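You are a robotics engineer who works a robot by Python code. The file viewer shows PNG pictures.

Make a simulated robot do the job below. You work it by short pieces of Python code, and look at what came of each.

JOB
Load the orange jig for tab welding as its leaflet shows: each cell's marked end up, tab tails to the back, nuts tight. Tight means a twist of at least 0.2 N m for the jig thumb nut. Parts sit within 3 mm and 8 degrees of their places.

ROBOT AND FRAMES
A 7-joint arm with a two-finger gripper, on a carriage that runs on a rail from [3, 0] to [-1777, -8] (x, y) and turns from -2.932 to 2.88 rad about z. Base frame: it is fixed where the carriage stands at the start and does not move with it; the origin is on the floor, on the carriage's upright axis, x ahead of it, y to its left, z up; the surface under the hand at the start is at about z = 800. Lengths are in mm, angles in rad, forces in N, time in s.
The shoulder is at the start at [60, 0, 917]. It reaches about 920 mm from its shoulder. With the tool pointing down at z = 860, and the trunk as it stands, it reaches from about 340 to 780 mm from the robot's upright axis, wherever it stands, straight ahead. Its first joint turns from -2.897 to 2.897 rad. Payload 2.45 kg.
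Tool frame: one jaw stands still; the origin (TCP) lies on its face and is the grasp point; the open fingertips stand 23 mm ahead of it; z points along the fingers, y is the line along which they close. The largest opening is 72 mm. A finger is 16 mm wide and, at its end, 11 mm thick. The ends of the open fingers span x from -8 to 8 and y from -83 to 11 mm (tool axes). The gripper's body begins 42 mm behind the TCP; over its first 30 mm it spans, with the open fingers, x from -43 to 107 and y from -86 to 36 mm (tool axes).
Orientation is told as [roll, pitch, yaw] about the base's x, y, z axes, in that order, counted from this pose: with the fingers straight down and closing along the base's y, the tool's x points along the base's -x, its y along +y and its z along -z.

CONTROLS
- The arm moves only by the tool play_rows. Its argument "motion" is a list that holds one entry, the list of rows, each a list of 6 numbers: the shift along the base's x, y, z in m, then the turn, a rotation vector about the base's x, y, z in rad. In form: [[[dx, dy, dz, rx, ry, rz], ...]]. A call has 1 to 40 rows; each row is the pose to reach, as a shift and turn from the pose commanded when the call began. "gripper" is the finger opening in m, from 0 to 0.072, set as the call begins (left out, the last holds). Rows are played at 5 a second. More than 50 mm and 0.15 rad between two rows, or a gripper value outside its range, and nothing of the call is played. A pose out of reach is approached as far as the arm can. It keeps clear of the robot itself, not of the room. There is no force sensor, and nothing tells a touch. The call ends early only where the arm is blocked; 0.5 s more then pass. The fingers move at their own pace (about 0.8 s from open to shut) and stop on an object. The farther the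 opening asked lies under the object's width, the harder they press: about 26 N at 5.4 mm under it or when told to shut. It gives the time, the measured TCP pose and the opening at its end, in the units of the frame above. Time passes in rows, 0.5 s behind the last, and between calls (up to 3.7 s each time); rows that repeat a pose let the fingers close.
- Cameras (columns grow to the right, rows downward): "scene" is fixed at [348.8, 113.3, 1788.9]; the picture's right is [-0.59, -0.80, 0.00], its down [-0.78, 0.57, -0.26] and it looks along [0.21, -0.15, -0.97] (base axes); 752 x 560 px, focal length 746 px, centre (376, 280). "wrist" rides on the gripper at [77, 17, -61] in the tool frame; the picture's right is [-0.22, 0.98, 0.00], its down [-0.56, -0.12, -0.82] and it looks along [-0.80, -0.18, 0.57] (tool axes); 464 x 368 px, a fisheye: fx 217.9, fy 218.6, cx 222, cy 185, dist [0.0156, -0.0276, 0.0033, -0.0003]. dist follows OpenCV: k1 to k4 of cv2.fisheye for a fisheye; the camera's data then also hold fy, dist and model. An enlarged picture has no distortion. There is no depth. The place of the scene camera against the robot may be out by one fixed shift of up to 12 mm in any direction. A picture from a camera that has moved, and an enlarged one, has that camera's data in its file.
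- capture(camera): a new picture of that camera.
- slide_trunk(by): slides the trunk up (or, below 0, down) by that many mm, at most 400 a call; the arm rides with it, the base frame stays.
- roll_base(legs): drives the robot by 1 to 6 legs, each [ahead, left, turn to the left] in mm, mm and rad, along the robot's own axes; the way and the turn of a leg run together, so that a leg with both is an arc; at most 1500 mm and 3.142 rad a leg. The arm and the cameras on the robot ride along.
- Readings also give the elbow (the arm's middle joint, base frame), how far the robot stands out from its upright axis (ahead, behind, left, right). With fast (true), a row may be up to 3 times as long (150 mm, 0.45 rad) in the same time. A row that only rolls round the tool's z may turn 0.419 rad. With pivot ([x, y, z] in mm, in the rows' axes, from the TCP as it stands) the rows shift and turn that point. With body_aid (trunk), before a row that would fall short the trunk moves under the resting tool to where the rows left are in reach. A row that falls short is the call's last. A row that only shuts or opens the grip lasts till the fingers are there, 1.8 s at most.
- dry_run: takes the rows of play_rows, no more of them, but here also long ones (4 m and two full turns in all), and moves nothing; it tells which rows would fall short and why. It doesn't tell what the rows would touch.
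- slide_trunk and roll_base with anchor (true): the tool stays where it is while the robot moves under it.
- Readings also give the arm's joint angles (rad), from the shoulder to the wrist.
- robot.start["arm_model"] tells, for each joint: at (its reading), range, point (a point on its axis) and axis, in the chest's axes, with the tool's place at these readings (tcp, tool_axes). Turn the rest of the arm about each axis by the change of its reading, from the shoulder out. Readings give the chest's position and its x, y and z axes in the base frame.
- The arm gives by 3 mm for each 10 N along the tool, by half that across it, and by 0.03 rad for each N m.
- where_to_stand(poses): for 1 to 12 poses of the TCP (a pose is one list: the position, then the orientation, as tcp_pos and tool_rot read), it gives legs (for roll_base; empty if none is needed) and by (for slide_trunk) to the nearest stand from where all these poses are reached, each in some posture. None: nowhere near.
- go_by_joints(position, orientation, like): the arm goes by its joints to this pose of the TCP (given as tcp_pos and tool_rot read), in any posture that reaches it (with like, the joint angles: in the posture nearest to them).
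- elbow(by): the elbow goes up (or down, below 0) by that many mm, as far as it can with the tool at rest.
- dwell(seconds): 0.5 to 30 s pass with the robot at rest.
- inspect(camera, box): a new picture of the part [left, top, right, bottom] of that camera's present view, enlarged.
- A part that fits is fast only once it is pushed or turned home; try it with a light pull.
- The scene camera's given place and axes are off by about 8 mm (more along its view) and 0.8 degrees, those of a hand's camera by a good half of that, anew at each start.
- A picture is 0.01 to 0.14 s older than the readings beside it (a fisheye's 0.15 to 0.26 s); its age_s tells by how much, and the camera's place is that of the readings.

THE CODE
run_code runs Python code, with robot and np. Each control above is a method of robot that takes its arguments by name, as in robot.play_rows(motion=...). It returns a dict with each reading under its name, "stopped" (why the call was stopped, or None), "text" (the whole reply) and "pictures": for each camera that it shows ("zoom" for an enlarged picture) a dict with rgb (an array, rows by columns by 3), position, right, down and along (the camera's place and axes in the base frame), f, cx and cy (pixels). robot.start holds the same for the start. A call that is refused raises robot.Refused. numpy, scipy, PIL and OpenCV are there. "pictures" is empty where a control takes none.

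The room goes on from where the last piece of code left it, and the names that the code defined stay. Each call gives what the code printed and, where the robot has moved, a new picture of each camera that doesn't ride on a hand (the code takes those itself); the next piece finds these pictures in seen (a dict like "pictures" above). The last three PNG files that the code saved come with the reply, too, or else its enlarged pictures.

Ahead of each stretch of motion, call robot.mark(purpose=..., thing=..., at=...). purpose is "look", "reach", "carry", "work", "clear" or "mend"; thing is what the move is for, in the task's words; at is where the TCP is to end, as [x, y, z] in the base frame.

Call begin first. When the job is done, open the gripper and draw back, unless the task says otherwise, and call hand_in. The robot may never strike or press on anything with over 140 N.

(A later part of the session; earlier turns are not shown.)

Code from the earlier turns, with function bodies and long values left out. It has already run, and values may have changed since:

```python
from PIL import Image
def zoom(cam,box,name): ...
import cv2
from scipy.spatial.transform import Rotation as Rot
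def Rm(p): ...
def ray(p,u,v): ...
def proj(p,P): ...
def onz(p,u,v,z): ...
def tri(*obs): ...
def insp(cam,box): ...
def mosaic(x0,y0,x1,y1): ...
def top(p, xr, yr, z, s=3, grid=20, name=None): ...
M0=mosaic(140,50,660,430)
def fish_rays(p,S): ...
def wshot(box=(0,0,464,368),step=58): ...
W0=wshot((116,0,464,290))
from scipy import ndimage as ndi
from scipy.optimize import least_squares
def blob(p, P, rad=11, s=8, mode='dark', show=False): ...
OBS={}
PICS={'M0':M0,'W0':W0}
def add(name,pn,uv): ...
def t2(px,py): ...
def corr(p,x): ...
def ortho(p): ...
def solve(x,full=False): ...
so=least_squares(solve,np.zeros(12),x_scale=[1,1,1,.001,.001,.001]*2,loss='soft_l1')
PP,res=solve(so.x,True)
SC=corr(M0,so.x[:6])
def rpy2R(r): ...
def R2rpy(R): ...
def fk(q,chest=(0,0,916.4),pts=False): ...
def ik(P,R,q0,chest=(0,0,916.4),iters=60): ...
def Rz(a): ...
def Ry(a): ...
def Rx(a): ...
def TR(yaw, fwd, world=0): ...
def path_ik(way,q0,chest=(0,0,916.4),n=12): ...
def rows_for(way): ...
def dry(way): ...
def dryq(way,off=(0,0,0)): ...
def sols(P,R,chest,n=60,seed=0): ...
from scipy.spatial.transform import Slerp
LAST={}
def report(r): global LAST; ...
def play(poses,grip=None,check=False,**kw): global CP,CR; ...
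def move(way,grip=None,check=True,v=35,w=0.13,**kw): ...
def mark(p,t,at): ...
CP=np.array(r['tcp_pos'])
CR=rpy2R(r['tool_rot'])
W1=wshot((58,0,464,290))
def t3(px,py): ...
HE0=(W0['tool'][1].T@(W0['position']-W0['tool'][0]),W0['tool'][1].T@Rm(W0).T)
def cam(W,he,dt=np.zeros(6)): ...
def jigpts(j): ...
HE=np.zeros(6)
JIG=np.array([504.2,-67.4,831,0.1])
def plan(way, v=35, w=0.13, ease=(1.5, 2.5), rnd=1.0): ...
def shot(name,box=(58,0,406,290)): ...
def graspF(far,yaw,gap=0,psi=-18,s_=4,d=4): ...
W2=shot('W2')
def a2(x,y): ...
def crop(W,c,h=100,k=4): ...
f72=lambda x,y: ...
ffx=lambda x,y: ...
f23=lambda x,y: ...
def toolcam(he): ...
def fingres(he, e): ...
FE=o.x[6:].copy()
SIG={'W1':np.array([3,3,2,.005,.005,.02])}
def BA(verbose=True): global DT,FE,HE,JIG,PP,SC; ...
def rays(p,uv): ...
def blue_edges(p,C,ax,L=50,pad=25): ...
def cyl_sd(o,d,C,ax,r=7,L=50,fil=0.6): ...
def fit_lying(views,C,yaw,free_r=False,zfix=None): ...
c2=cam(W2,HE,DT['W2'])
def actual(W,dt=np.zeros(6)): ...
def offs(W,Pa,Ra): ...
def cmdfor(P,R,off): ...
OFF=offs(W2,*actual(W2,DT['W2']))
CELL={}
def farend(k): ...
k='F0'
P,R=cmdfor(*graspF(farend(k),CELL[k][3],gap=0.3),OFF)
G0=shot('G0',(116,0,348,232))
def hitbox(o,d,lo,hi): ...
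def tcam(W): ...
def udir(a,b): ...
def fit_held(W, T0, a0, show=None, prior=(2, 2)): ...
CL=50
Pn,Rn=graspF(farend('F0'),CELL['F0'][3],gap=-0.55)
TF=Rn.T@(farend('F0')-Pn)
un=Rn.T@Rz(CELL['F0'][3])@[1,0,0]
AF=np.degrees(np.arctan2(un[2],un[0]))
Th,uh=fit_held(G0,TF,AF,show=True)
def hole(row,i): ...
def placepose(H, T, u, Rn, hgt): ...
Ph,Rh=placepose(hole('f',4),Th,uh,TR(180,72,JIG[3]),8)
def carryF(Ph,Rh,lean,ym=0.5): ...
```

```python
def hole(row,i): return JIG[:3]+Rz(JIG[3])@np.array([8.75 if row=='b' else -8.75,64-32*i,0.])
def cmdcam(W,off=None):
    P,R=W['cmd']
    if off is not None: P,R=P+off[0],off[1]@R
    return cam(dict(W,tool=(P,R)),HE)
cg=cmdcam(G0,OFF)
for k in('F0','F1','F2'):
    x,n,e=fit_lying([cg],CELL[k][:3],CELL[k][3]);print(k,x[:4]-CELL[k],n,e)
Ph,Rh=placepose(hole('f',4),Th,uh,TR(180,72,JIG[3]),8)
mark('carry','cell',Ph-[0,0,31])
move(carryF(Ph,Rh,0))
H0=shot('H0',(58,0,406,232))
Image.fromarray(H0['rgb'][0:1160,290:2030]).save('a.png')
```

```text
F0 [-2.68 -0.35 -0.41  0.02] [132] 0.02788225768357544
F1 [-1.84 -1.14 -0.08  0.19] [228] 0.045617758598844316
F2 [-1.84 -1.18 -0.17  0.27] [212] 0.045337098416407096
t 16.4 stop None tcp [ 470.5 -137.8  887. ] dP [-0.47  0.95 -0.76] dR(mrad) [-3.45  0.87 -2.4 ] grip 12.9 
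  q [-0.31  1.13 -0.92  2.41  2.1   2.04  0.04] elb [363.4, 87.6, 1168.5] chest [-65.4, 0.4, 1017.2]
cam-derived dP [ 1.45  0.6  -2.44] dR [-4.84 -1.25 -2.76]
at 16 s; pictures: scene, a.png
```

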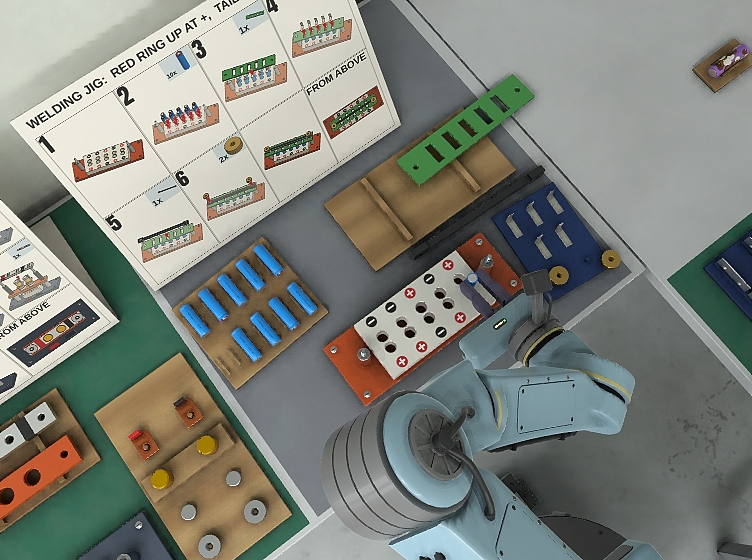

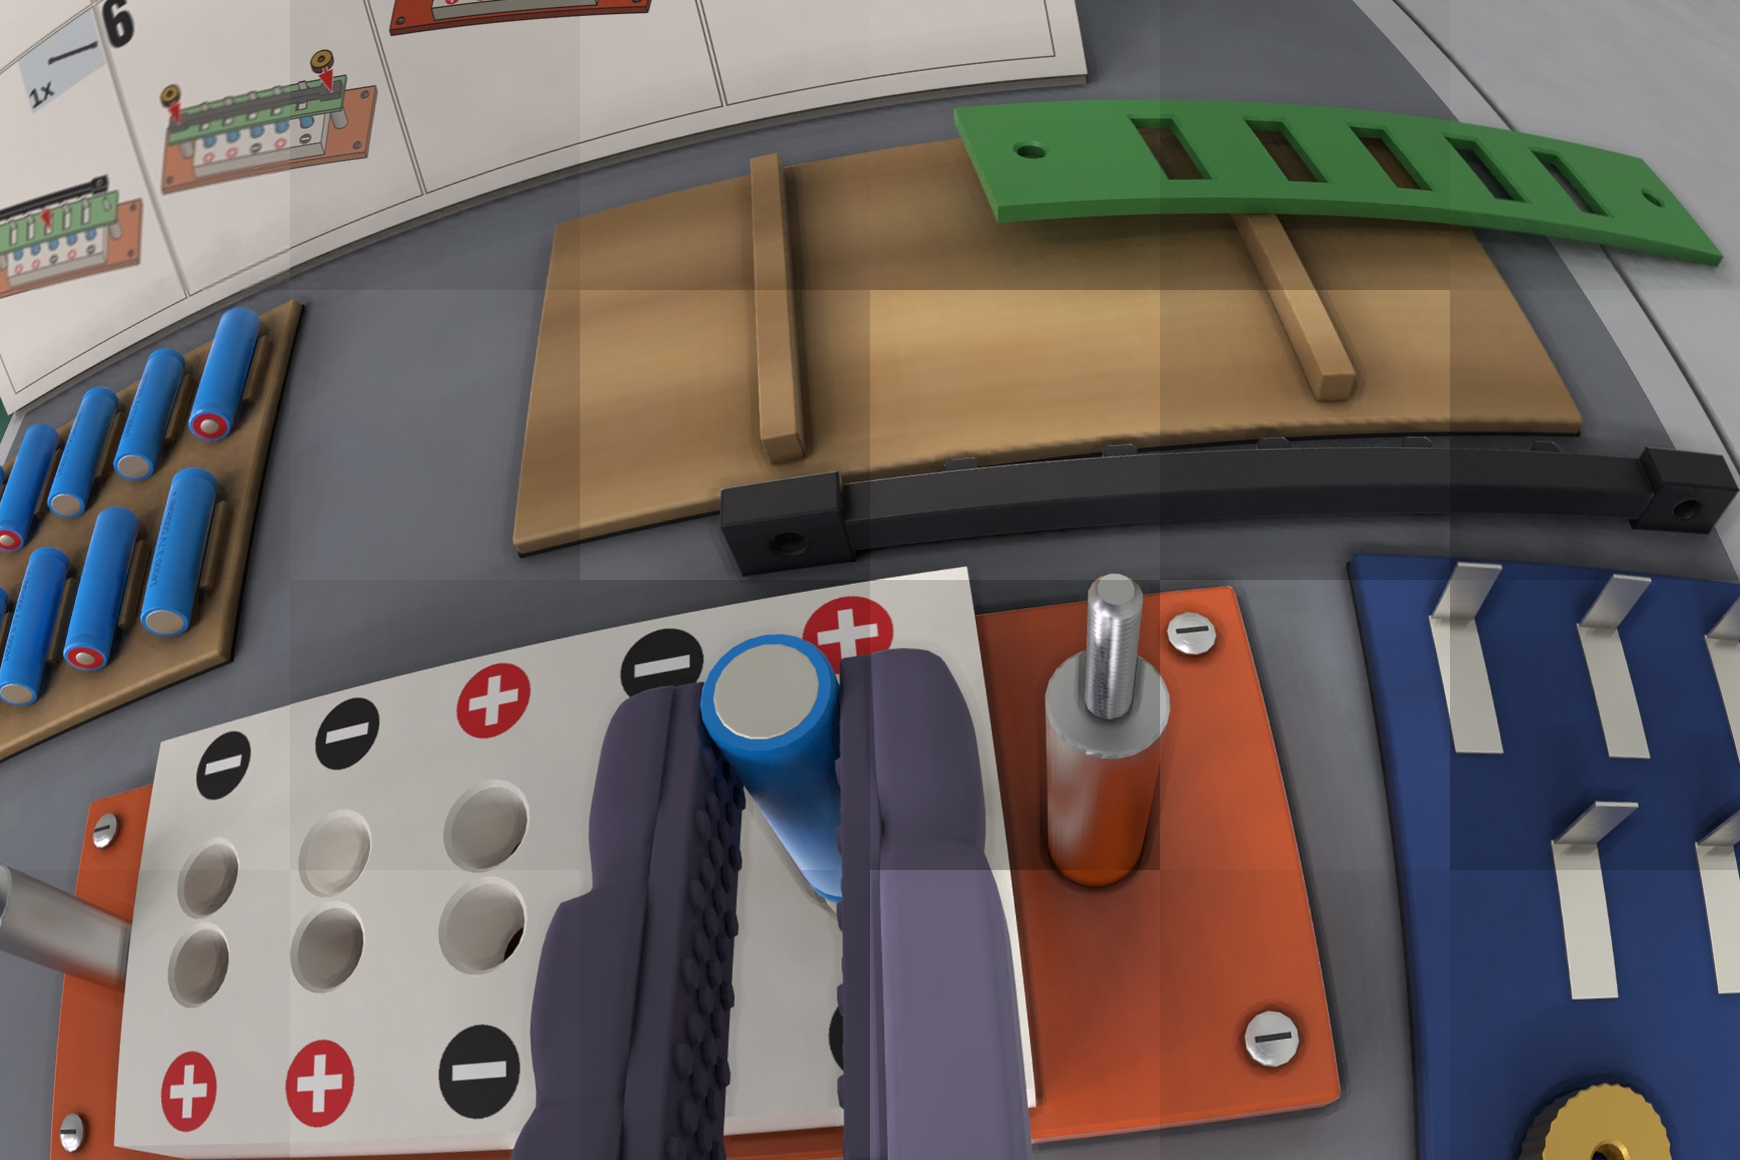

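```python
def disc(c,P,r0,mode):
    # subpixel circle fit on the plane of P; returns centre, radius, share of good rim points
    P=np.array(P,float);an=np.linspace(0,2*np.pi,72,endpoint=False);dirs=np.stack([np.cos(an),np.sin(an),0*an],1)
    for span in(3.2,1.2,1.0):
        rr=np.arange(max(r0-span,0.5),r0+span,0.05);X=P+dirs[:,None]*rr[None,:,None]
        uv=proj(c,X).astype(np.float32);im=cv2.remap(c['rgb'],uv[...,0],uv[...,1],cv2.INTER_LINEAR).astype(float)
        if mode=='mark': g=np.log(im[...,1]+25)
        elif mode=='screw': g=(im[...,0]-im[...,2])/(im.sum(-1)+20)*3
        elif mode=='hole': g=None
        if mode=='mark': g=im[...,1]/np.percentile(im[...,1],90)
        dg=ndi.gaussian_filter1d(g,3,axis=1,order=1);i=dg.argmax(1);st=dg.max(1)
        Q=P[:2]+dirs[:,:2]*rr[i][:,None];ok=st>0.012
        if ok.sum()<20: return None
        o=least_squares(lambda y:np.r_[np.linalg.norm(Q[ok]-y[:2],axis=1)-y[2],(y[2]-r0)*2],np.r_[P[:2],r0],loss='cauchy',f_scale=.15)
        P[:2]=o.x[:2]
    good=(np.abs(np.linalg.norm(Q-o.x[:2],axis=1)-o.x[2])<0.25)&ok
    return P,o.x[2],good.mean()
def pnp(W,pts,obs,P0,R0_,sp=3,sr=.01,sig=None):
    def f(x):
        c=cam(dict(W,tool=(P0,R0_)),HE,x);e=(proj(c,pts)-obs)/(0.6 if sig is None else sig[:,None])
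        return np.r_[e.ravel(),x[:3]/sp,x[3:]/sr]
    o=least_squares(f,np.zeros(6),x_scale=[1,1,1,.01,.01,.01],loss='soft_l1',f_scale=2)
    e=proj(cam(dict(W,tool=(P0,R0_)),HE,o.x),pts)-obs
    return P0+o.x[:3],Rot.from_rotvec(o.x[3:]).as_matrix()@R0_,e,np.sqrt(np.diag(np.linalg.inv(o.jac.T@o.jac)))
def locate(W,name=None,skip=()):
    Pa,Ra=W['cmd'];Pa=(2*Pa+W['tool'][0])/3
    ref=jigpts(JIG);ref.update({k:PP[k] for k in('sc0','sc1','sc2','sc3')})
    for it in range(3):
        c=cam(dict(W,tool=(Pa,Ra)),HE);ob={}
        for n,P in ref.items():
            if n in skip: continue
            uv=proj(c,P)
            if not(30<uv[0]<2290 and 30<uv[1]<1810): continue
            r=disc(c,P,7.5 if n[0]=='m' else 4.45,'mark' if n[0]=='m' else 'screw')
            if r is not None and r[2]>((0.5 if it<2 else 0.85) if n[0]=='m' else 0.6): ob[n]=proj(c,r[0])
        ns=list(ob)
        if len(ns)<3: print('few',ns);
        Pa,Ra,e,sd=pnp(W,np.array([ref[n] for n in ns]),np.array([ob[n] for n in ns]),*W['cmd'],sig=np.array([0.6 if n[0]=='m' else 2.5 for n in ns]))
    W['act']=(Pa,Ra);W['ob']=ob
    print('locate',{n:round(float(np.linalg.norm(v)),1) for n,v in zip(ns,e)},'\n  off',Pa-W['cmd'][0],1000*Rot.from_matrix(Ra@W['cmd'][1].T).as_rotvec(),'sd',sd[:3],sd[3:]*1000)
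    return Pa,Ra
Pa,Ra=locate(H0)
Th,uh=fit_held(H0,Th,AF,prior=(3,2))
print('bottom-hole',Pa+Ra@(Th-CL*uh)-hole('f',4),'axis',Ra@uh*1000)
```

```text
locate {'mb0': 0.3, 'mf0': 0.3, 'mb1': 0.3, 'mf1': 0.1, 'mb2': 0.2, 'mf2': 0.2, 'sc0': 0.3, 'sc1': 0.5, 'sc2': 0.7, 'sc3': 0.5} 
  off [-0.38  1.19 -0.42] [-1.45 -0.16 -1.46] sd [0.23 0.19 0.31] [2.16 2.52 1.25]
held [  8.11  -6.93  19.3  -18.1    0.29] sd [0.53 0.21 0.69 0.39 0.21] n 156 med 0.026
bottom-hole [-0.1   1.17  7.3 ] axis [ -0.15  -3.58 999.99]
at 16 s; pictures: none, as the robot has not moved
```

```python
def target(W,H,T,u,hgt):
    Pa,Ra=W['act'];P,R=placepose(H,T,u,Ra,hgt)
    return cmdfor(P,R,offs(W,Pa,Ra))
H=hole('f',4)
move([(*target(H0,H,Th,uh,1.0),8)])
H1=shot('H1',(58,116,348,232))
Pa,Ra=locate(H1)
Th,uh=fit_held(H1,Th,AF,prior=(3,2))
print('bottom-hole',Pa+Ra@(Th-CL*uh)-H,'axis',Ra@uh*1000)
Image.fromarray(H1['rgb'][560:1160,700:1600]).save('a.png')
```

```text
t 17.4 stop None tcp [ 471.9 -139.3  880.9] dP [ 0.82  0.45 -0.59] dR(mrad) [ 0.13  0.72 -2.4 ] grip 12.9 
  q [-0.3   1.15 -0.91  2.4   2.1   2.05  0.03] elb [362.9, 84.7, 1162.1] chest [-65.3, 0.4, 1017.2]
cam-derived dP [ 1.81 -0.44 -0.34] dR [-0.69 -2.14 -2.54]
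locate {'mb0': 0.4, 'mf0': 0.2, 'mb1': 0.3, 'mf1': 0.1, 'mb2': 0.3, 'mf2': 0.2, 'mb3': 0.1, 'mb4': 0.2, 'sc0': 0.4, 'sc1': 0.2, 'sc2': 0.6, 'sc3': 0.8} 
  off [-0.44  0.71  0.1 ] [ 1.65 -2.17 -0.81] sd [0.21 0.14 0.21] [1.71 2.29 1.15]
held [  8.23  -6.88  19.14 -18.17   0.31] sd [0.53 0.21 0.7  0.41 0.22] n 152 med 0.026
bottom-hole [-0.02 -0.34  1.75] axis [ -3.15  -3.59 999.99]
at 17 s; pictures: scene, a.png
```

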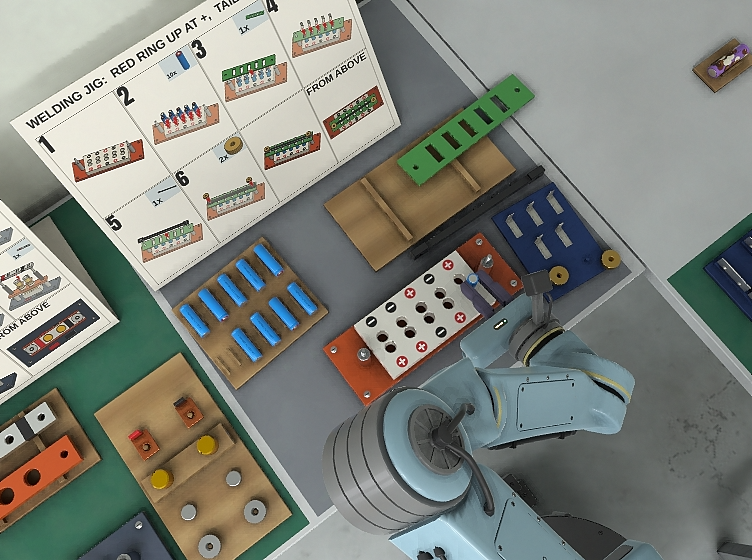

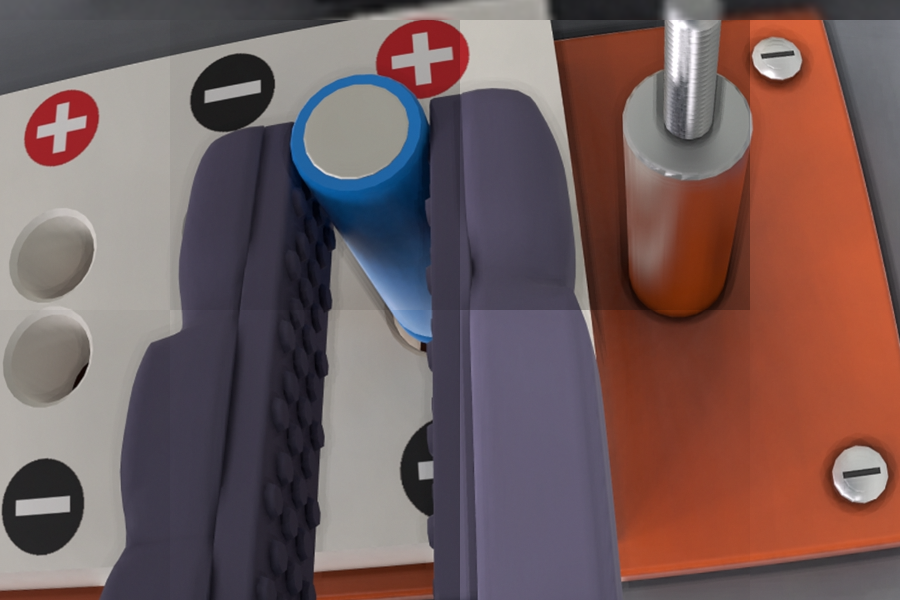

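```python
P,R=target(H1,H,Th,uh,-22.6)
move([(P,CR,6)])
H2=shot('H2',(58,116,348,232))
Pa,Ra=locate(H2)
T2,u2=fit_held(H2,Th,AF,prior=(3,2))
print('bottom-hole',Pa+Ra@(T2-CL*u2)-H,'top',Pa+Ra@T2,'axis',Ra@u2*1000)
Image.fromarray(H2['rgb'][460:1160,600:1700]).save('a.png')
```

```text
t 19.1 stop None tcp [ 472.  -138.4  855.7] dP [ 0.75  0.84 -1.54] dR(mrad) [ 0.13  0.72 -2.4 ] grip 12.9 
  q [-0.29  1.2  -0.86  2.38  2.13  2.09 -0.  ] elb [373.5, 81.3, 1139.9] chest [-65.4, 0.5, 1017.2]
cam-derived dP [ 2.14 -0.21  0.21] dR [-0.95 -1.97 -3.54]
locate {'mb0': 0.1, 'mf0': 0.2, 'mb1': 0.3, 'mf1': 0.1, 'mb2': 0.2, 'mf2': 0.3, 'sc0': 0.1, 'sc1': 1.1, 'sc2': 1.0, 'sc3': 0.5} 
  off [-0.18  0.51  0.1 ] [ 2.4  -2.32 -1.27] sd [0.15 0.14 0.24] [1.75 1.98 1.1 ]
held [  8.21  -6.95  19.13 -18.04   0.02] sd [0.51 0.21 0.68 1.03 0.5 ] n 140 med 0.027
bottom-hole [  0.29  -0.19 -22.52] top [ 491.77 -131.69  859.23] axis [  -1.07    0.75 1000.  ]
at 19 s; pictures: scene, a.png
```

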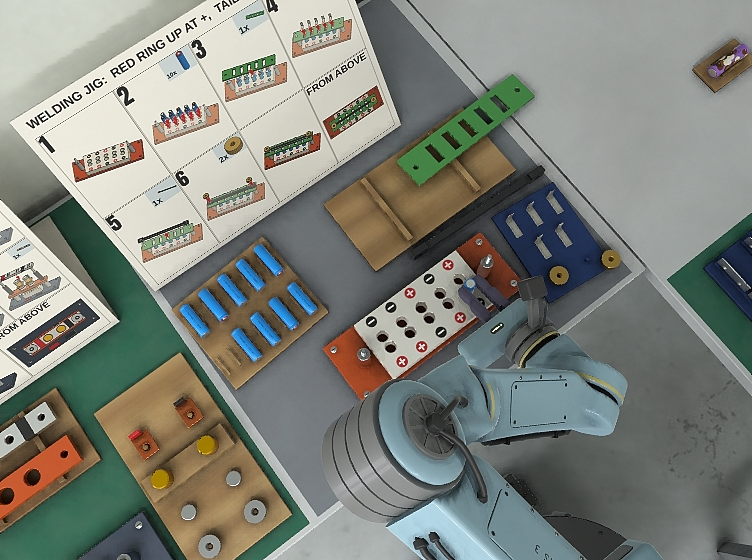

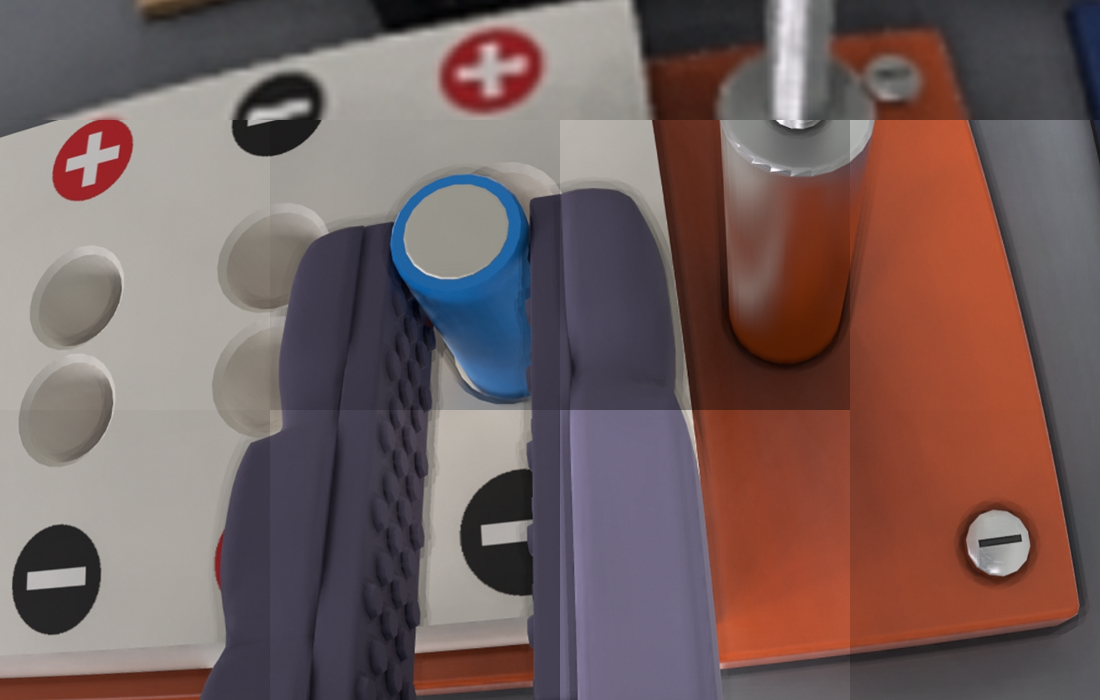

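```python
def try_paths(fn,leans=(0,10,-10,20,-20,30,-30)):
    for l in leans:
        pl=plan(fn(l));t=dryq(pl)
        if 'every row' in t: print('lean',l,'rows',len(pl));return pl
        print(l,t)
    raise RuntimeError('no path')
def release(op=22):
    mark('clear','cell',CP-CR[:,2]*15)
    play([(CP,CR)],grip=op)
def toF(k):
    P,R=graspF(farend(k),CELL[k][3],gap=2.3)
    a=CP-CR[:,2]*8+CR[:,1]*1.5+[0,0,4];b=a+[0,0,45]
    def fn(l): return [(a,CR,8),(b,CR,25),(np.array([545,(b[1]+P[1])/2,945]),Rx(l)@TR(180,30)),(P-R[:,2]*20+[0,0,35],R),(P-R[:,2]*20,R,15)]
    pl=try_paths(fn);mark('reach','cell',P);play(pl)
def measure_cell(k):
    W=shot('c'+k,(116,0,348,174));c=cmdcam(W)
    x,n,e=fit_lying([c],CELL[k][:3],CELL[k][3]);print(k,'seen',x[:4],'vs',x[:4]-CELL[k],n,e)
    return W,x
release()
toF('F1')
W,x=measure_cell('F1')
Image.fromarray(W['rgb'][0:960,580:1740]).save('a.png')
```

```text
t 19.7 stop None tcp [ 471.9 -138.4  855.8] dP [ 0.65  0.84 -1.44] dR(mrad) [ 0.13  0.72 -2.4 ] grip 21.7 
  q [-0.29  1.2  -0.86  2.38  2.13  2.09 -0.  ] elb [373.5, 81.3, 1139.9] chest [-65.4, 0.5, 1017.2]
lean 0 rows 20
t 24.0 stop None tcp [637.8 139.4 849.8] dP [ 0.8   0.16 -1.37] dR(mrad) [ 1.12 -2.08  3.14] grip 21.7 
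  q [-0.45  1.36 -0.9   0.71  0.19  2.    2.3 ] elb [369.9, 148.6, 1079.7] chest [-65.4, 0.5, 1017.0]
cam-derived dP [ 0.24 -0.12 -0.79] dR [-1.27 -2.    1.97]
F1 seen [609.73 145.07 810.31   4.16] vs [ 0.04 -1.41 -1.49 -0.2 ] [168] 0.030164226112344594
at 24 s; pictures: scene, a.png
```

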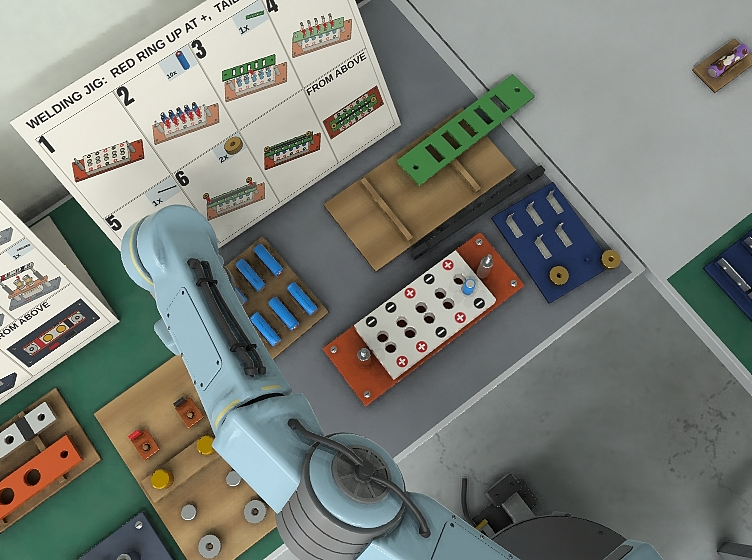

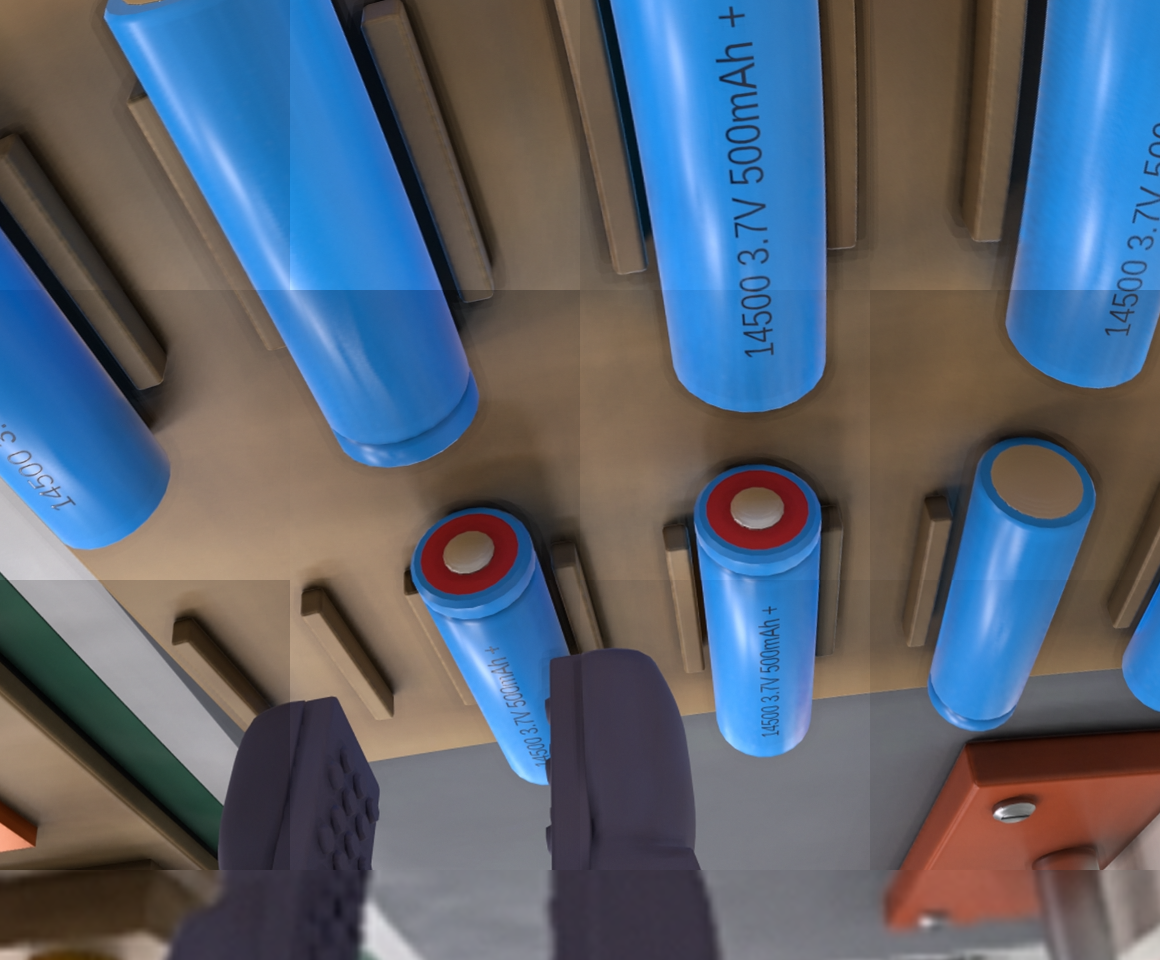

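```python
def grabF(k,x):
    C=x[:3].copy();C[2]=np.clip((x[2]+811.8)/2,810.8,812.5)
    P,R=graspF(C+Rz(x[3])@[25,0,0],CELL[k][3],gap=0.4)
    mark('reach','cell',P)
    move([(P-R[:,2]*9+R[:,1]*1.8,R,10),(P,R,6)])
    play([(CP,CR)],grip=8)
    assert 11.5<LAST['grip_width']<14.5
    G=shot('g'+k,(174,58,290,174));return fit_held(G,TF+[-1,-.5,.5],AF,prior=(3,2))
def hoverF(i,T,u):
    H=hole('f',i);Ph,Rh=placepose(H,T,u,TR(180,72,JIG[3]),4)
    def fn(l):
        w=carryF(Ph,Rh,l);w[-2]=(Ph+[0,0,38],Rh);w[-1]=(Ph,Rh,12);return w
    pl=try_paths(fn);mark('carry','cell',Ph-[0,0,27]);play(pl)
    return look_hole(H,T,AF)
def look_hole(H,T,A,box=(58,58,406,232)):
    W=shot('h',box);Pa,Ra=locate(W);T,u=fit_held(W,T,A,prior=(3,2))
    print('bottom-hole',Pa+Ra@(T-CL*u)-H,'axis',Ra@u*1000)
    Image.fromarray(W['rgb'][290:1160,290:2030]).save('a.png')
    return W,H,T,u
T,u=grabF('F1',x)
W,H,T,u=hoverF(3,T,u)
```

```text
t 25.0 stop None tcp [632.9 138.2 832.7] dP [ 2.16 -0.96  1.3 ] dR(mrad) [ 1.27 -4.07  3.14] grip 21.7 
  q [-0.46  1.37 -0.89  0.76  0.23  1.94  2.31] elb [371.1, 155.7, 1077.0] chest [-65.6, 0.4, 1017.1]
t 26.2 stop None tcp [631.9 140.1 833.2] dP [1.16 0.94 1.8 ] dR(mrad) [-2.68 -2.37  3.37] grip 12.8 
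  q [-0.46  1.37 -0.89  0.76  0.22  1.94  2.31] elb [369.1, 155.5, 1075.8] chest [-65.7, 0.5, 1017.1]
cam-derived dP [0.94 0.08 1.4 ] dR [-3.88 -0.42  2.97]
held [  9.59  -6.82  18.8  -17.97   0.83] sd [0.45 0.19 0.6  0.34 0.19] n 184 med 0.022
lean 0 rows 20
t 30.5 stop None tcp [ 470.8 -106.6  883.8] dP [ 0.25 -0.08  1.27] dR(mrad) [ 2.67  2.96 -3.09] grip 12.8 
  q [-0.41  1.16 -0.92  2.44  2.2   2.01  0.08] elb [356.3, 124.4, 1162.0] chest [-64.3, 0.2, 1019.3]
cam-derived dP [ 1.99  0.31 -0.28] dR [ 2.38  2.42 -5.41]
locate {'mb0': 0.2, 'mf0': 0.1, 'mb1': 0.1, 'mf1': 0.1, 'mb2': 0.4, 'mb4': 0.2, 'mf4': 0.1, 'sc0': 1.0, 'sc2': 0.7, 'sc3': 0.7} 
  off [-0.81 -0.03  1.16] [ 3.54  2.93 -1.58] sd [0.14 0.15 0.19] [1.98 2.15 0.82]
held [  9.32  -6.87  19.29 -17.72   0.25] sd [0.47 0.19 0.63 0.38 0.21] n 169 med 0.034
bottom-hole [-0.77 -0.35  4.72] axis [  7.31   6.62 999.95]
at 31 s; pictures: scene, a.png
```

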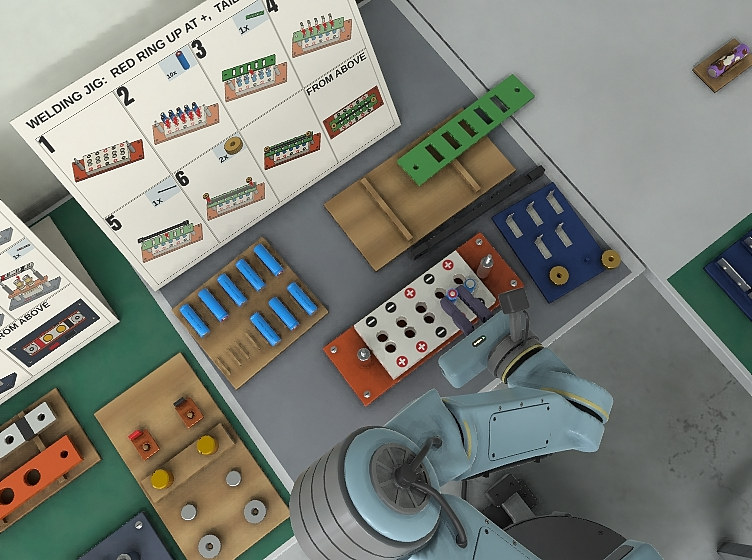

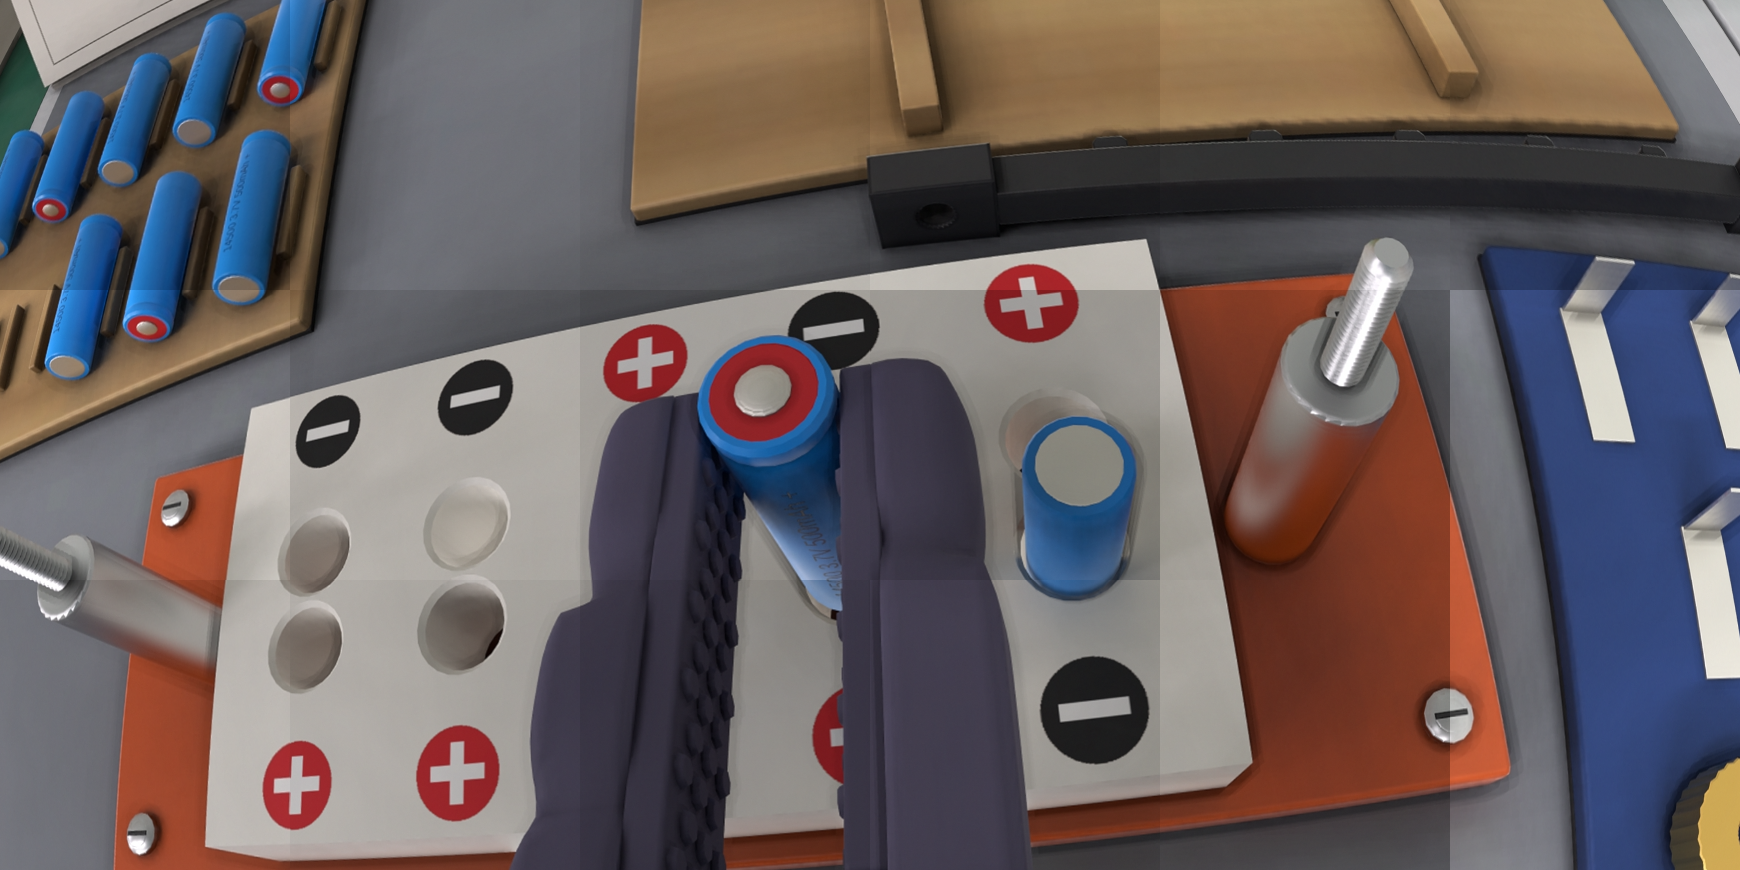

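```python
def acam(W): return cam(dict(W,tool=W['act']),HE)
def fit_stand(W,H):
    c=acam(W);x=np.r_[H[:2],858.8];u=np.array([0,0,1.])
    d=rays(c,blue_edges(c,x-[0,0,12],u,24)[::2]);o=c['position']
    sd=lambda y,d:cyl_sd(o,d,y-[0,0,25],u,7,50)
    for th in(2,.8,.3):
        k=np.abs(sd(x,d))<th;x=least_squares(lambda y:np.r_[sd(y,d[k])/.25,(y[:2]-H[:2])/.4],x,loss='soft_l1',f_scale=.5).x
    return x-[*H[:2],0],k.sum()
print('first cell top',fit_stand(W,hole('f',4)))
def insert(W,H,T,u,A,box=(58,116,348,232),depth=22.7):
    P1,R=target(W,H,T,u,1.5);P2,_=target(W,H,T,u,-depth)
    move([(P1,R,3),(P1-[0,0,4],R,3),(P2,R,7)],check=False)
    W2_=shot('s',box);Pa,Ra=locate(W2_);T2,u2=fit_held(W2_,T,np.degrees(np.arctan2(u[2],u[0])),prior=(3,1))
    e=Pa+Ra@(T2-CL*u2)-H;print('seat',e,'axis',Ra@u2*1000)
    Image.fromarray(W2_['rgb'][400:1160,500:1800]).save('b.png')
    assert e[2]<-21,'not seated'
insert(W,H,T,u,AF)
release()
toF('F2')
W,x=measure_cell('F2')
Image.fromarray(W['rgb'][0:960,580:1740]).save('a.png')
```

```text
first cell top (array([ -0.02,  -0.3 , 858.33]), np.int64(174))
t 32.4 stop None tcp [ 471.4 -105.6  855.1] dP [0.42 0.88 0.18] dR(mrad) [-1.36 -1.64 -3.46] grip 12.8 
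  q [-0.39  1.23 -0.86  2.42  2.23  2.08  0.04] elb [367.0, 122.1, 1134.6] chest [-64.4, 0.2, 1019.3]
cam-derived dP [ 1.41 -0.07 -0.69] dR [-1.86 -2.98 -3.85]
locate {'mb0': 0.3, 'mf0': 0.3, 'mb1': 0.1, 'mf1': 0.2, 'mb4': 0.3, 'mf4': 0.3, 'sc0': 0.2, 'sc2': 0.8, 'sc3': 1.4} 
  off [-0.56  0.69  1.26] [ 0.19 -2.08 -1.15] sd [0.08 0.08 0.15] [1.59 1.78 0.75]
held [  9.61  -6.79  18.89 -17.72  -0.09] sd [0.43 0.18 0.57 0.78 0.41] n 151 med 0.023
seat [  0.18   0.2  -22.11] axis [ -5.03   9.37 999.94]
t 32.9 stop None tcp [ 471.3 -105.7  855. ] dP [0.32 0.78 0.08] dR(mrad) [-1.26 -4.64 -4.46] grip 21.6 
  q [-0.39  1.23 -0.86  2.42  2.23  2.08  0.04] elb [367.0, 122.1, 1134.6] chest [-64.4, 0.2, 1019.3]
lean 0 rows 20
t 37.2 stop None tcp [641.6 105.3 851.8] dP [ 2.14 -1.58  0.63] dR(mrad) [ 0.16 -2.15  0.78] grip 21.6 
  q [-0.4   1.34 -0.85  0.74  0.14  1.97  2.28] elb [378.8, 126.8, 1083.3] chest [-64.1, -0.5, 1016.1]
cam-derived dP [ 2.26 -1.95 -0.05] dR [-3.84 -1.3   2.29]
F2 seen [611.48 114.49 808.6    4.05] vs [-0.67  0.36 -3.2  -0.29] [173] 0.03061391973636518
at 37 s; pictures: scene, b.png, a.png
```

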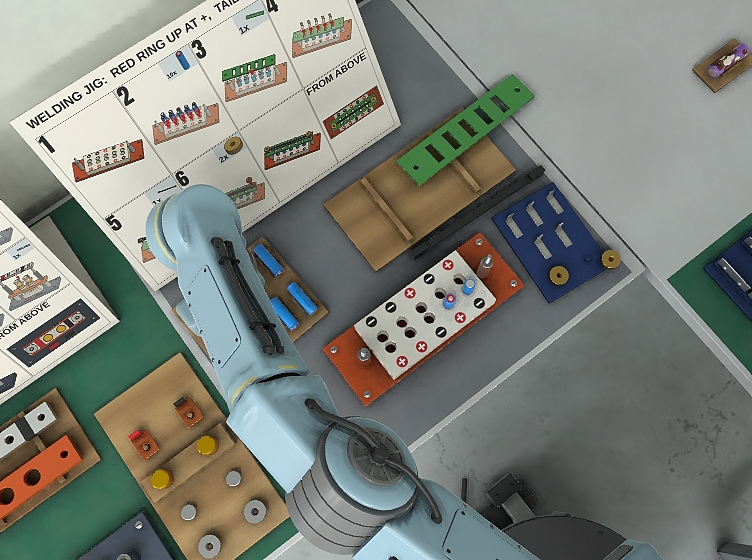

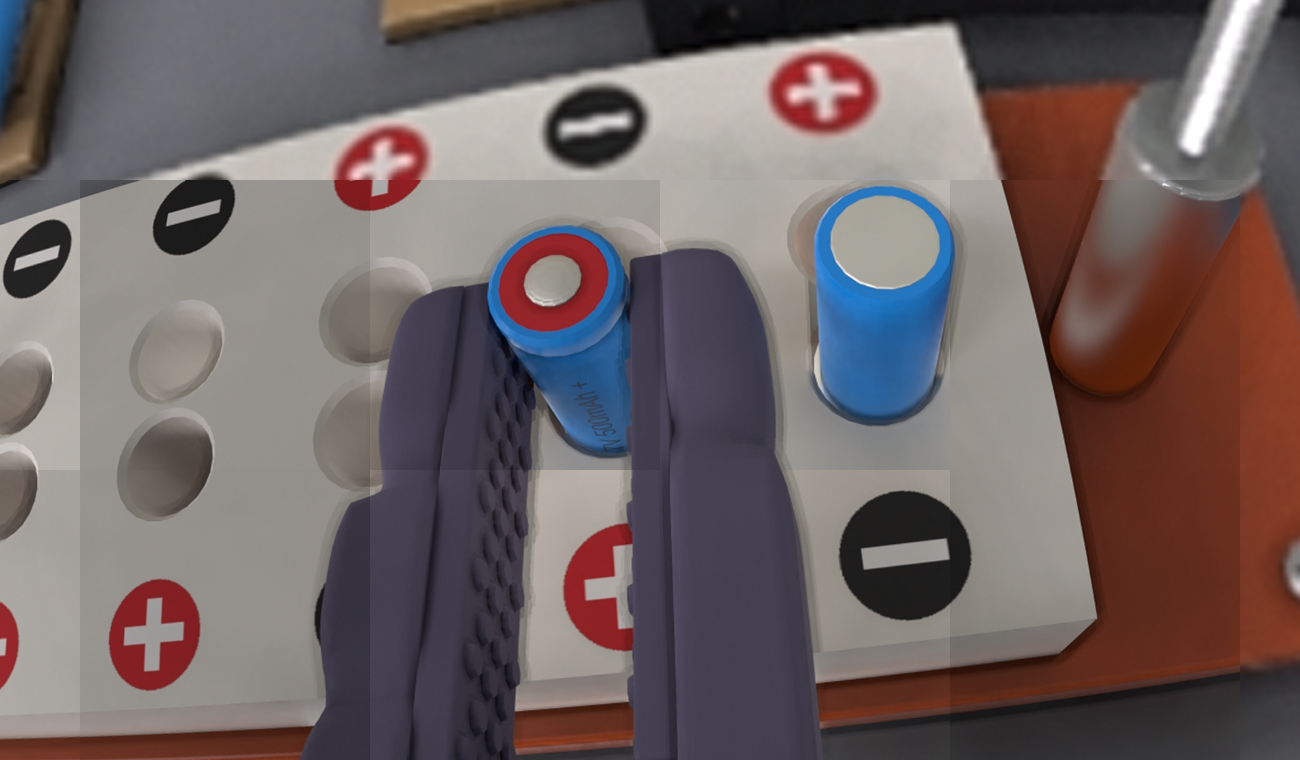

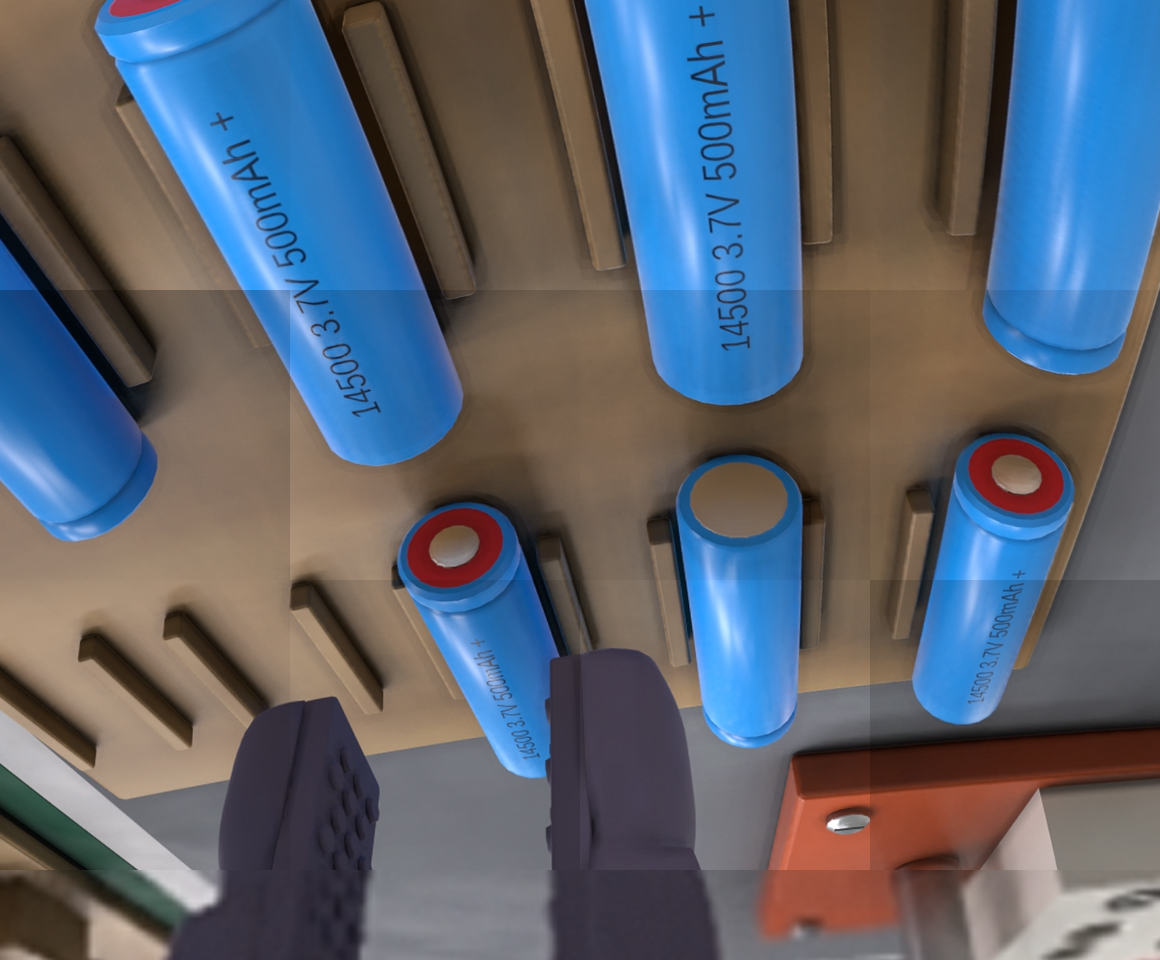

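```python
c=cmdcam(W)
for k in('F3','F4'):
    y,n,e=fit_lying([c],CELL[k][:3],CELL[k][3]);print(k,y[:4]-CELL[k],n,e)
def plan(way,v=35,w=0.13,ease=(1.5,3.2),rnd=1.0):
    Ps=[CP]+[np.array(a[0],float) for a in way];Rs=[CR]+[a[1] for a in way]
    T=[0]
    for i,a in enumerate(way):
        vv=a[2] if len(a)>2 else v
        T.append(T[-1]+max(np.linalg.norm(Ps[i+1]-Ps[i])/vv,np.linalg.norm(Rot.from_matrix(Rs[i+1]@Rs[i].T).as_rotvec())/w,0.05))
    L=T[-1];a,b=ease;n=2
    while True:
        tt=np.linspace(0,n,n*20+1);sp=np.minimum(1,np.minimum(tt/a,((n-tt)/b)**2));cs=np.r_[0,np.cumsum((sp[1:]+sp[:-1])/2)]
        if L/cs[-1]*20*sp.max()<=1.06: break
        n+=1
    ts=(cs/cs[-1]*L)[20::20]
    sl=Slerp(T,Rot.from_matrix(np.array(Rs)));Ps=np.array(Ps);out=[]
    for t in ts:
        h=max(min(rnd,t,L-t),0);u=np.clip(t+h*np.linspace(-1,1,7),0,L)
        out.append((np.array([np.interp(u,T,Ps[:,k]).mean() for k in range(3)]),sl(u).mean().as_matrix()))
    out[-1]=(Ps[-1],Rs[-1]);return out
T,u=grabF('F2',x)
W,H,T,u=hoverF(1,T,u)
```

```text
F3 [-0.54  0.26 -3.08 -0.19] [229] 0.03304349136029694
F4 [-0.99  0.17 -3.28 -0.17] [225] 0.03841277251798447
t 38.5 stop None tcp [634.1 108.4 833.4] dP [ 1.61 -0.14  2.25] dR(mrad) [-3.48 -4.44  2.01] grip 21.6 
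  q [-0.42  1.35 -0.85  0.81  0.19  1.89  2.29] elb [370.8, 137.2, 1083.6] chest [-64.2, -0.6, 1016.2]
t 39.7 stop None tcp [633.2 107.9 834.5] dP [ 0.71 -0.64  3.35] dR(mrad) [ 0.39 -5.14 -0.22] grip 12.6 
  q [-0.43  1.34 -0.85  0.81  0.19  1.89  2.29] elb [372.9, 141.7, 1084.3] chest [-64.2, -0.6, 1016.1]
cam-derived dP [0.91 0.4  2.58] dR [-1.86 -3.61  1.8 ]
held [ 10.41  -6.79  18.08 -18.26  -0.03] sd [0.42 0.17 0.56 0.38 0.23] n 184 med 0.03
lean 0 rows 20
t 44.2 stop None tcp [470.5 -42.6 881.1] dP [-0.11 -0.16 -0.42] dR(mrad) [-0.15  3.18 -2.99] grip 12.6 
  q [-0.61  1.16 -0.91  2.49  2.4   1.88  0.21] elb [322.6, 196.2, 1160.9] chest [-64.4, 0.1, 1018.8]
cam-derived dP [0.68 0.35 0.47] dR [-1.39  4.61 -5.77]
locate {'mb0': 0.1, 'mb2': 0.2, 'mf2': 0.2, 'mb3': 0.2, 'mf3': 0.1, 'mb4': 0.1, 'mf4': 0.1, 'sc0': 0.6, 'sc1': 0.7, 'sc2': 0.7, 'sc3': 0.9} 
  off [-1.2   0.11  0.21] [ 0.33  1.9  -2.77] sd [0.15 0.13 0.2 ] [1.65 2.77 0.86]
held [  9.91  -6.86  18.9  -18.26   0.17] sd [0.43 0.18 0.57 0.36 0.2 ] n 169 med 0.024
bottom-hole [-0.64  0.32  3.44] axis [  1.79  -3.77 999.99]
at 44 s; pictures: scene, a.png
```

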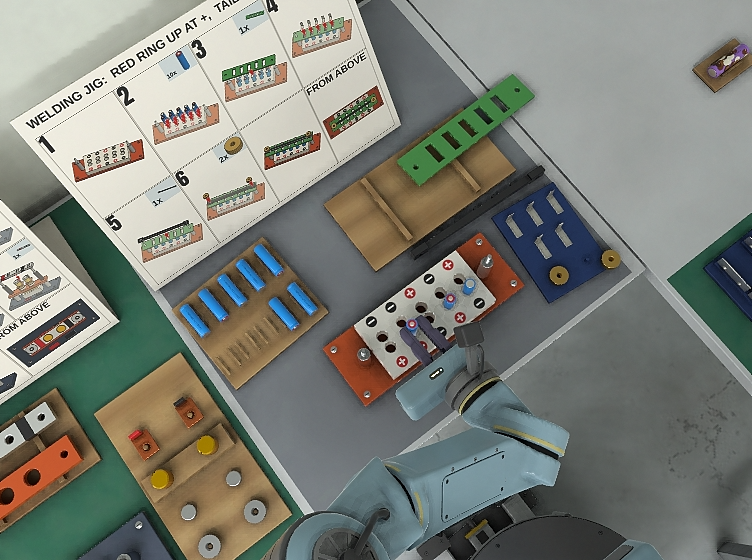

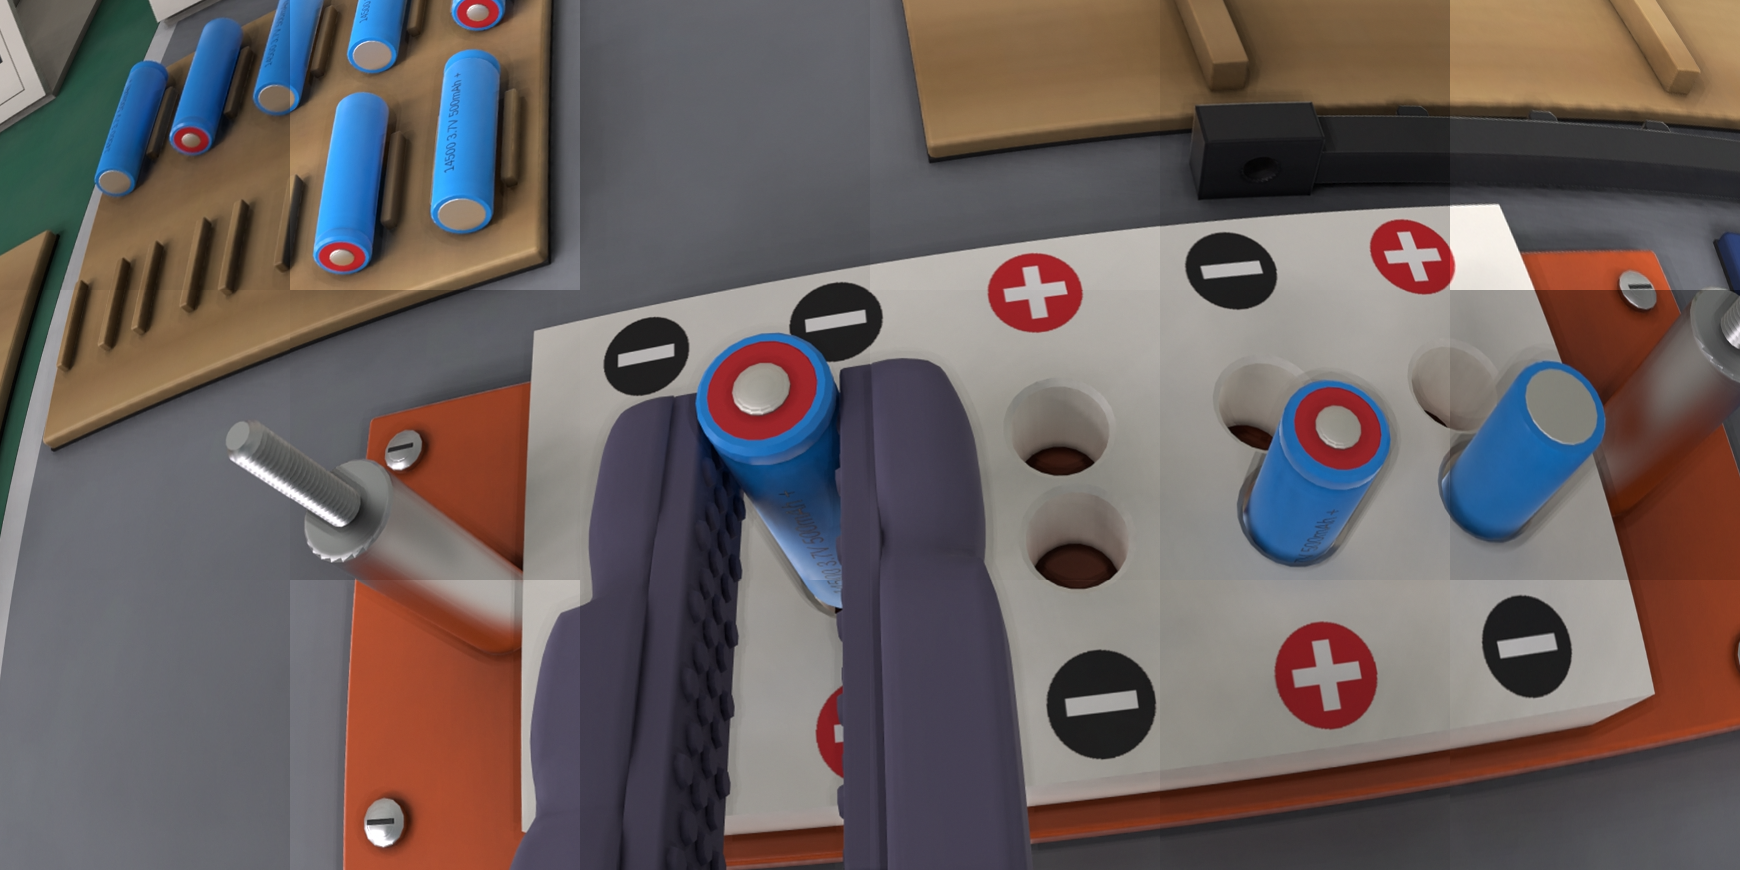

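```python
insert(W,H,T,u,AF,depth=23)
release()
toF('F3')
W,x=measure_cell('F3')
Image.fromarray(W['rgb'][0:960,580:1740]).save('a.png')
```

```text
t 45.9 stop None tcp [470.8 -43.1 854.2] dP [-0.37 -0.51 -0.88] dR(mrad) [-1.66 -0.09 -3.14] grip 12.6 
  q [-0.6   1.23 -0.86  2.46  2.44  1.93  0.19] elb [336.6, 196.4, 1131.0] chest [-64.4, 0.1, 1018.7]
cam-derived dP [ 0.96 -0.92  0.15] dR [-2.09 -2.67 -5.72]
locate {'mb0': 0.3, 'mb2': 0.7, 'mf2': 0.4, 'mb3': 0.3, 'mf3': 0.3, 'mf4': 0.2, 'sc0': 1.4, 'sc1': 1.8, 'sc2': 1.6, 'sc3': 1.1} 
  off [-0.95  0.04  1.25] [ 1.07 -1.2  -3.93] sd [0.08 0.08 0.16] [1.54 2.4  0.83]
held [ 10.03  -6.83  18.73 -18.21  -0.03] sd [0.41 0.17 0.54 0.76 0.4 ] n 155 med 0.027
seat [  0.24  -0.27 -21.72] axis [ -2.26   2.83 999.99]
t 46.5 stop None tcp [470.8 -43.1 854.3] dP [-0.37 -0.51 -0.78] dR(mrad) [-1.66 -0.09 -5.14] grip 21.6 
  q [-0.6   1.23 -0.86  2.46  2.44  1.93  0.19] elb [336.6, 196.4, 1131.0] chest [-64.4, 0.1, 1018.7]
lean 0 rows 20
t 51.1 stop None tcp [642.9  75.6 851.1] dP [ 0.37  0.9  -0.07] dR(mrad) [-4.88  1.48 -0.34] grip 21.6 
  q [-0.34  1.32 -0.75  0.75  0.07  1.92  2.29] elb [380.6, 105.6, 1095.5] chest [-64.8, 0.5, 1017.7]
cam-derived dP [ 0.84  0.84 -0.29] dR [-4.97  0.51  0.05]
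F3 seen [614.62  81.48 811.37   4.26] vs [-0.59 -0.45 -0.43 -0.12] [166] 0.030313179583265737
at 51 s; pictures: scene, b.png, a.png
```

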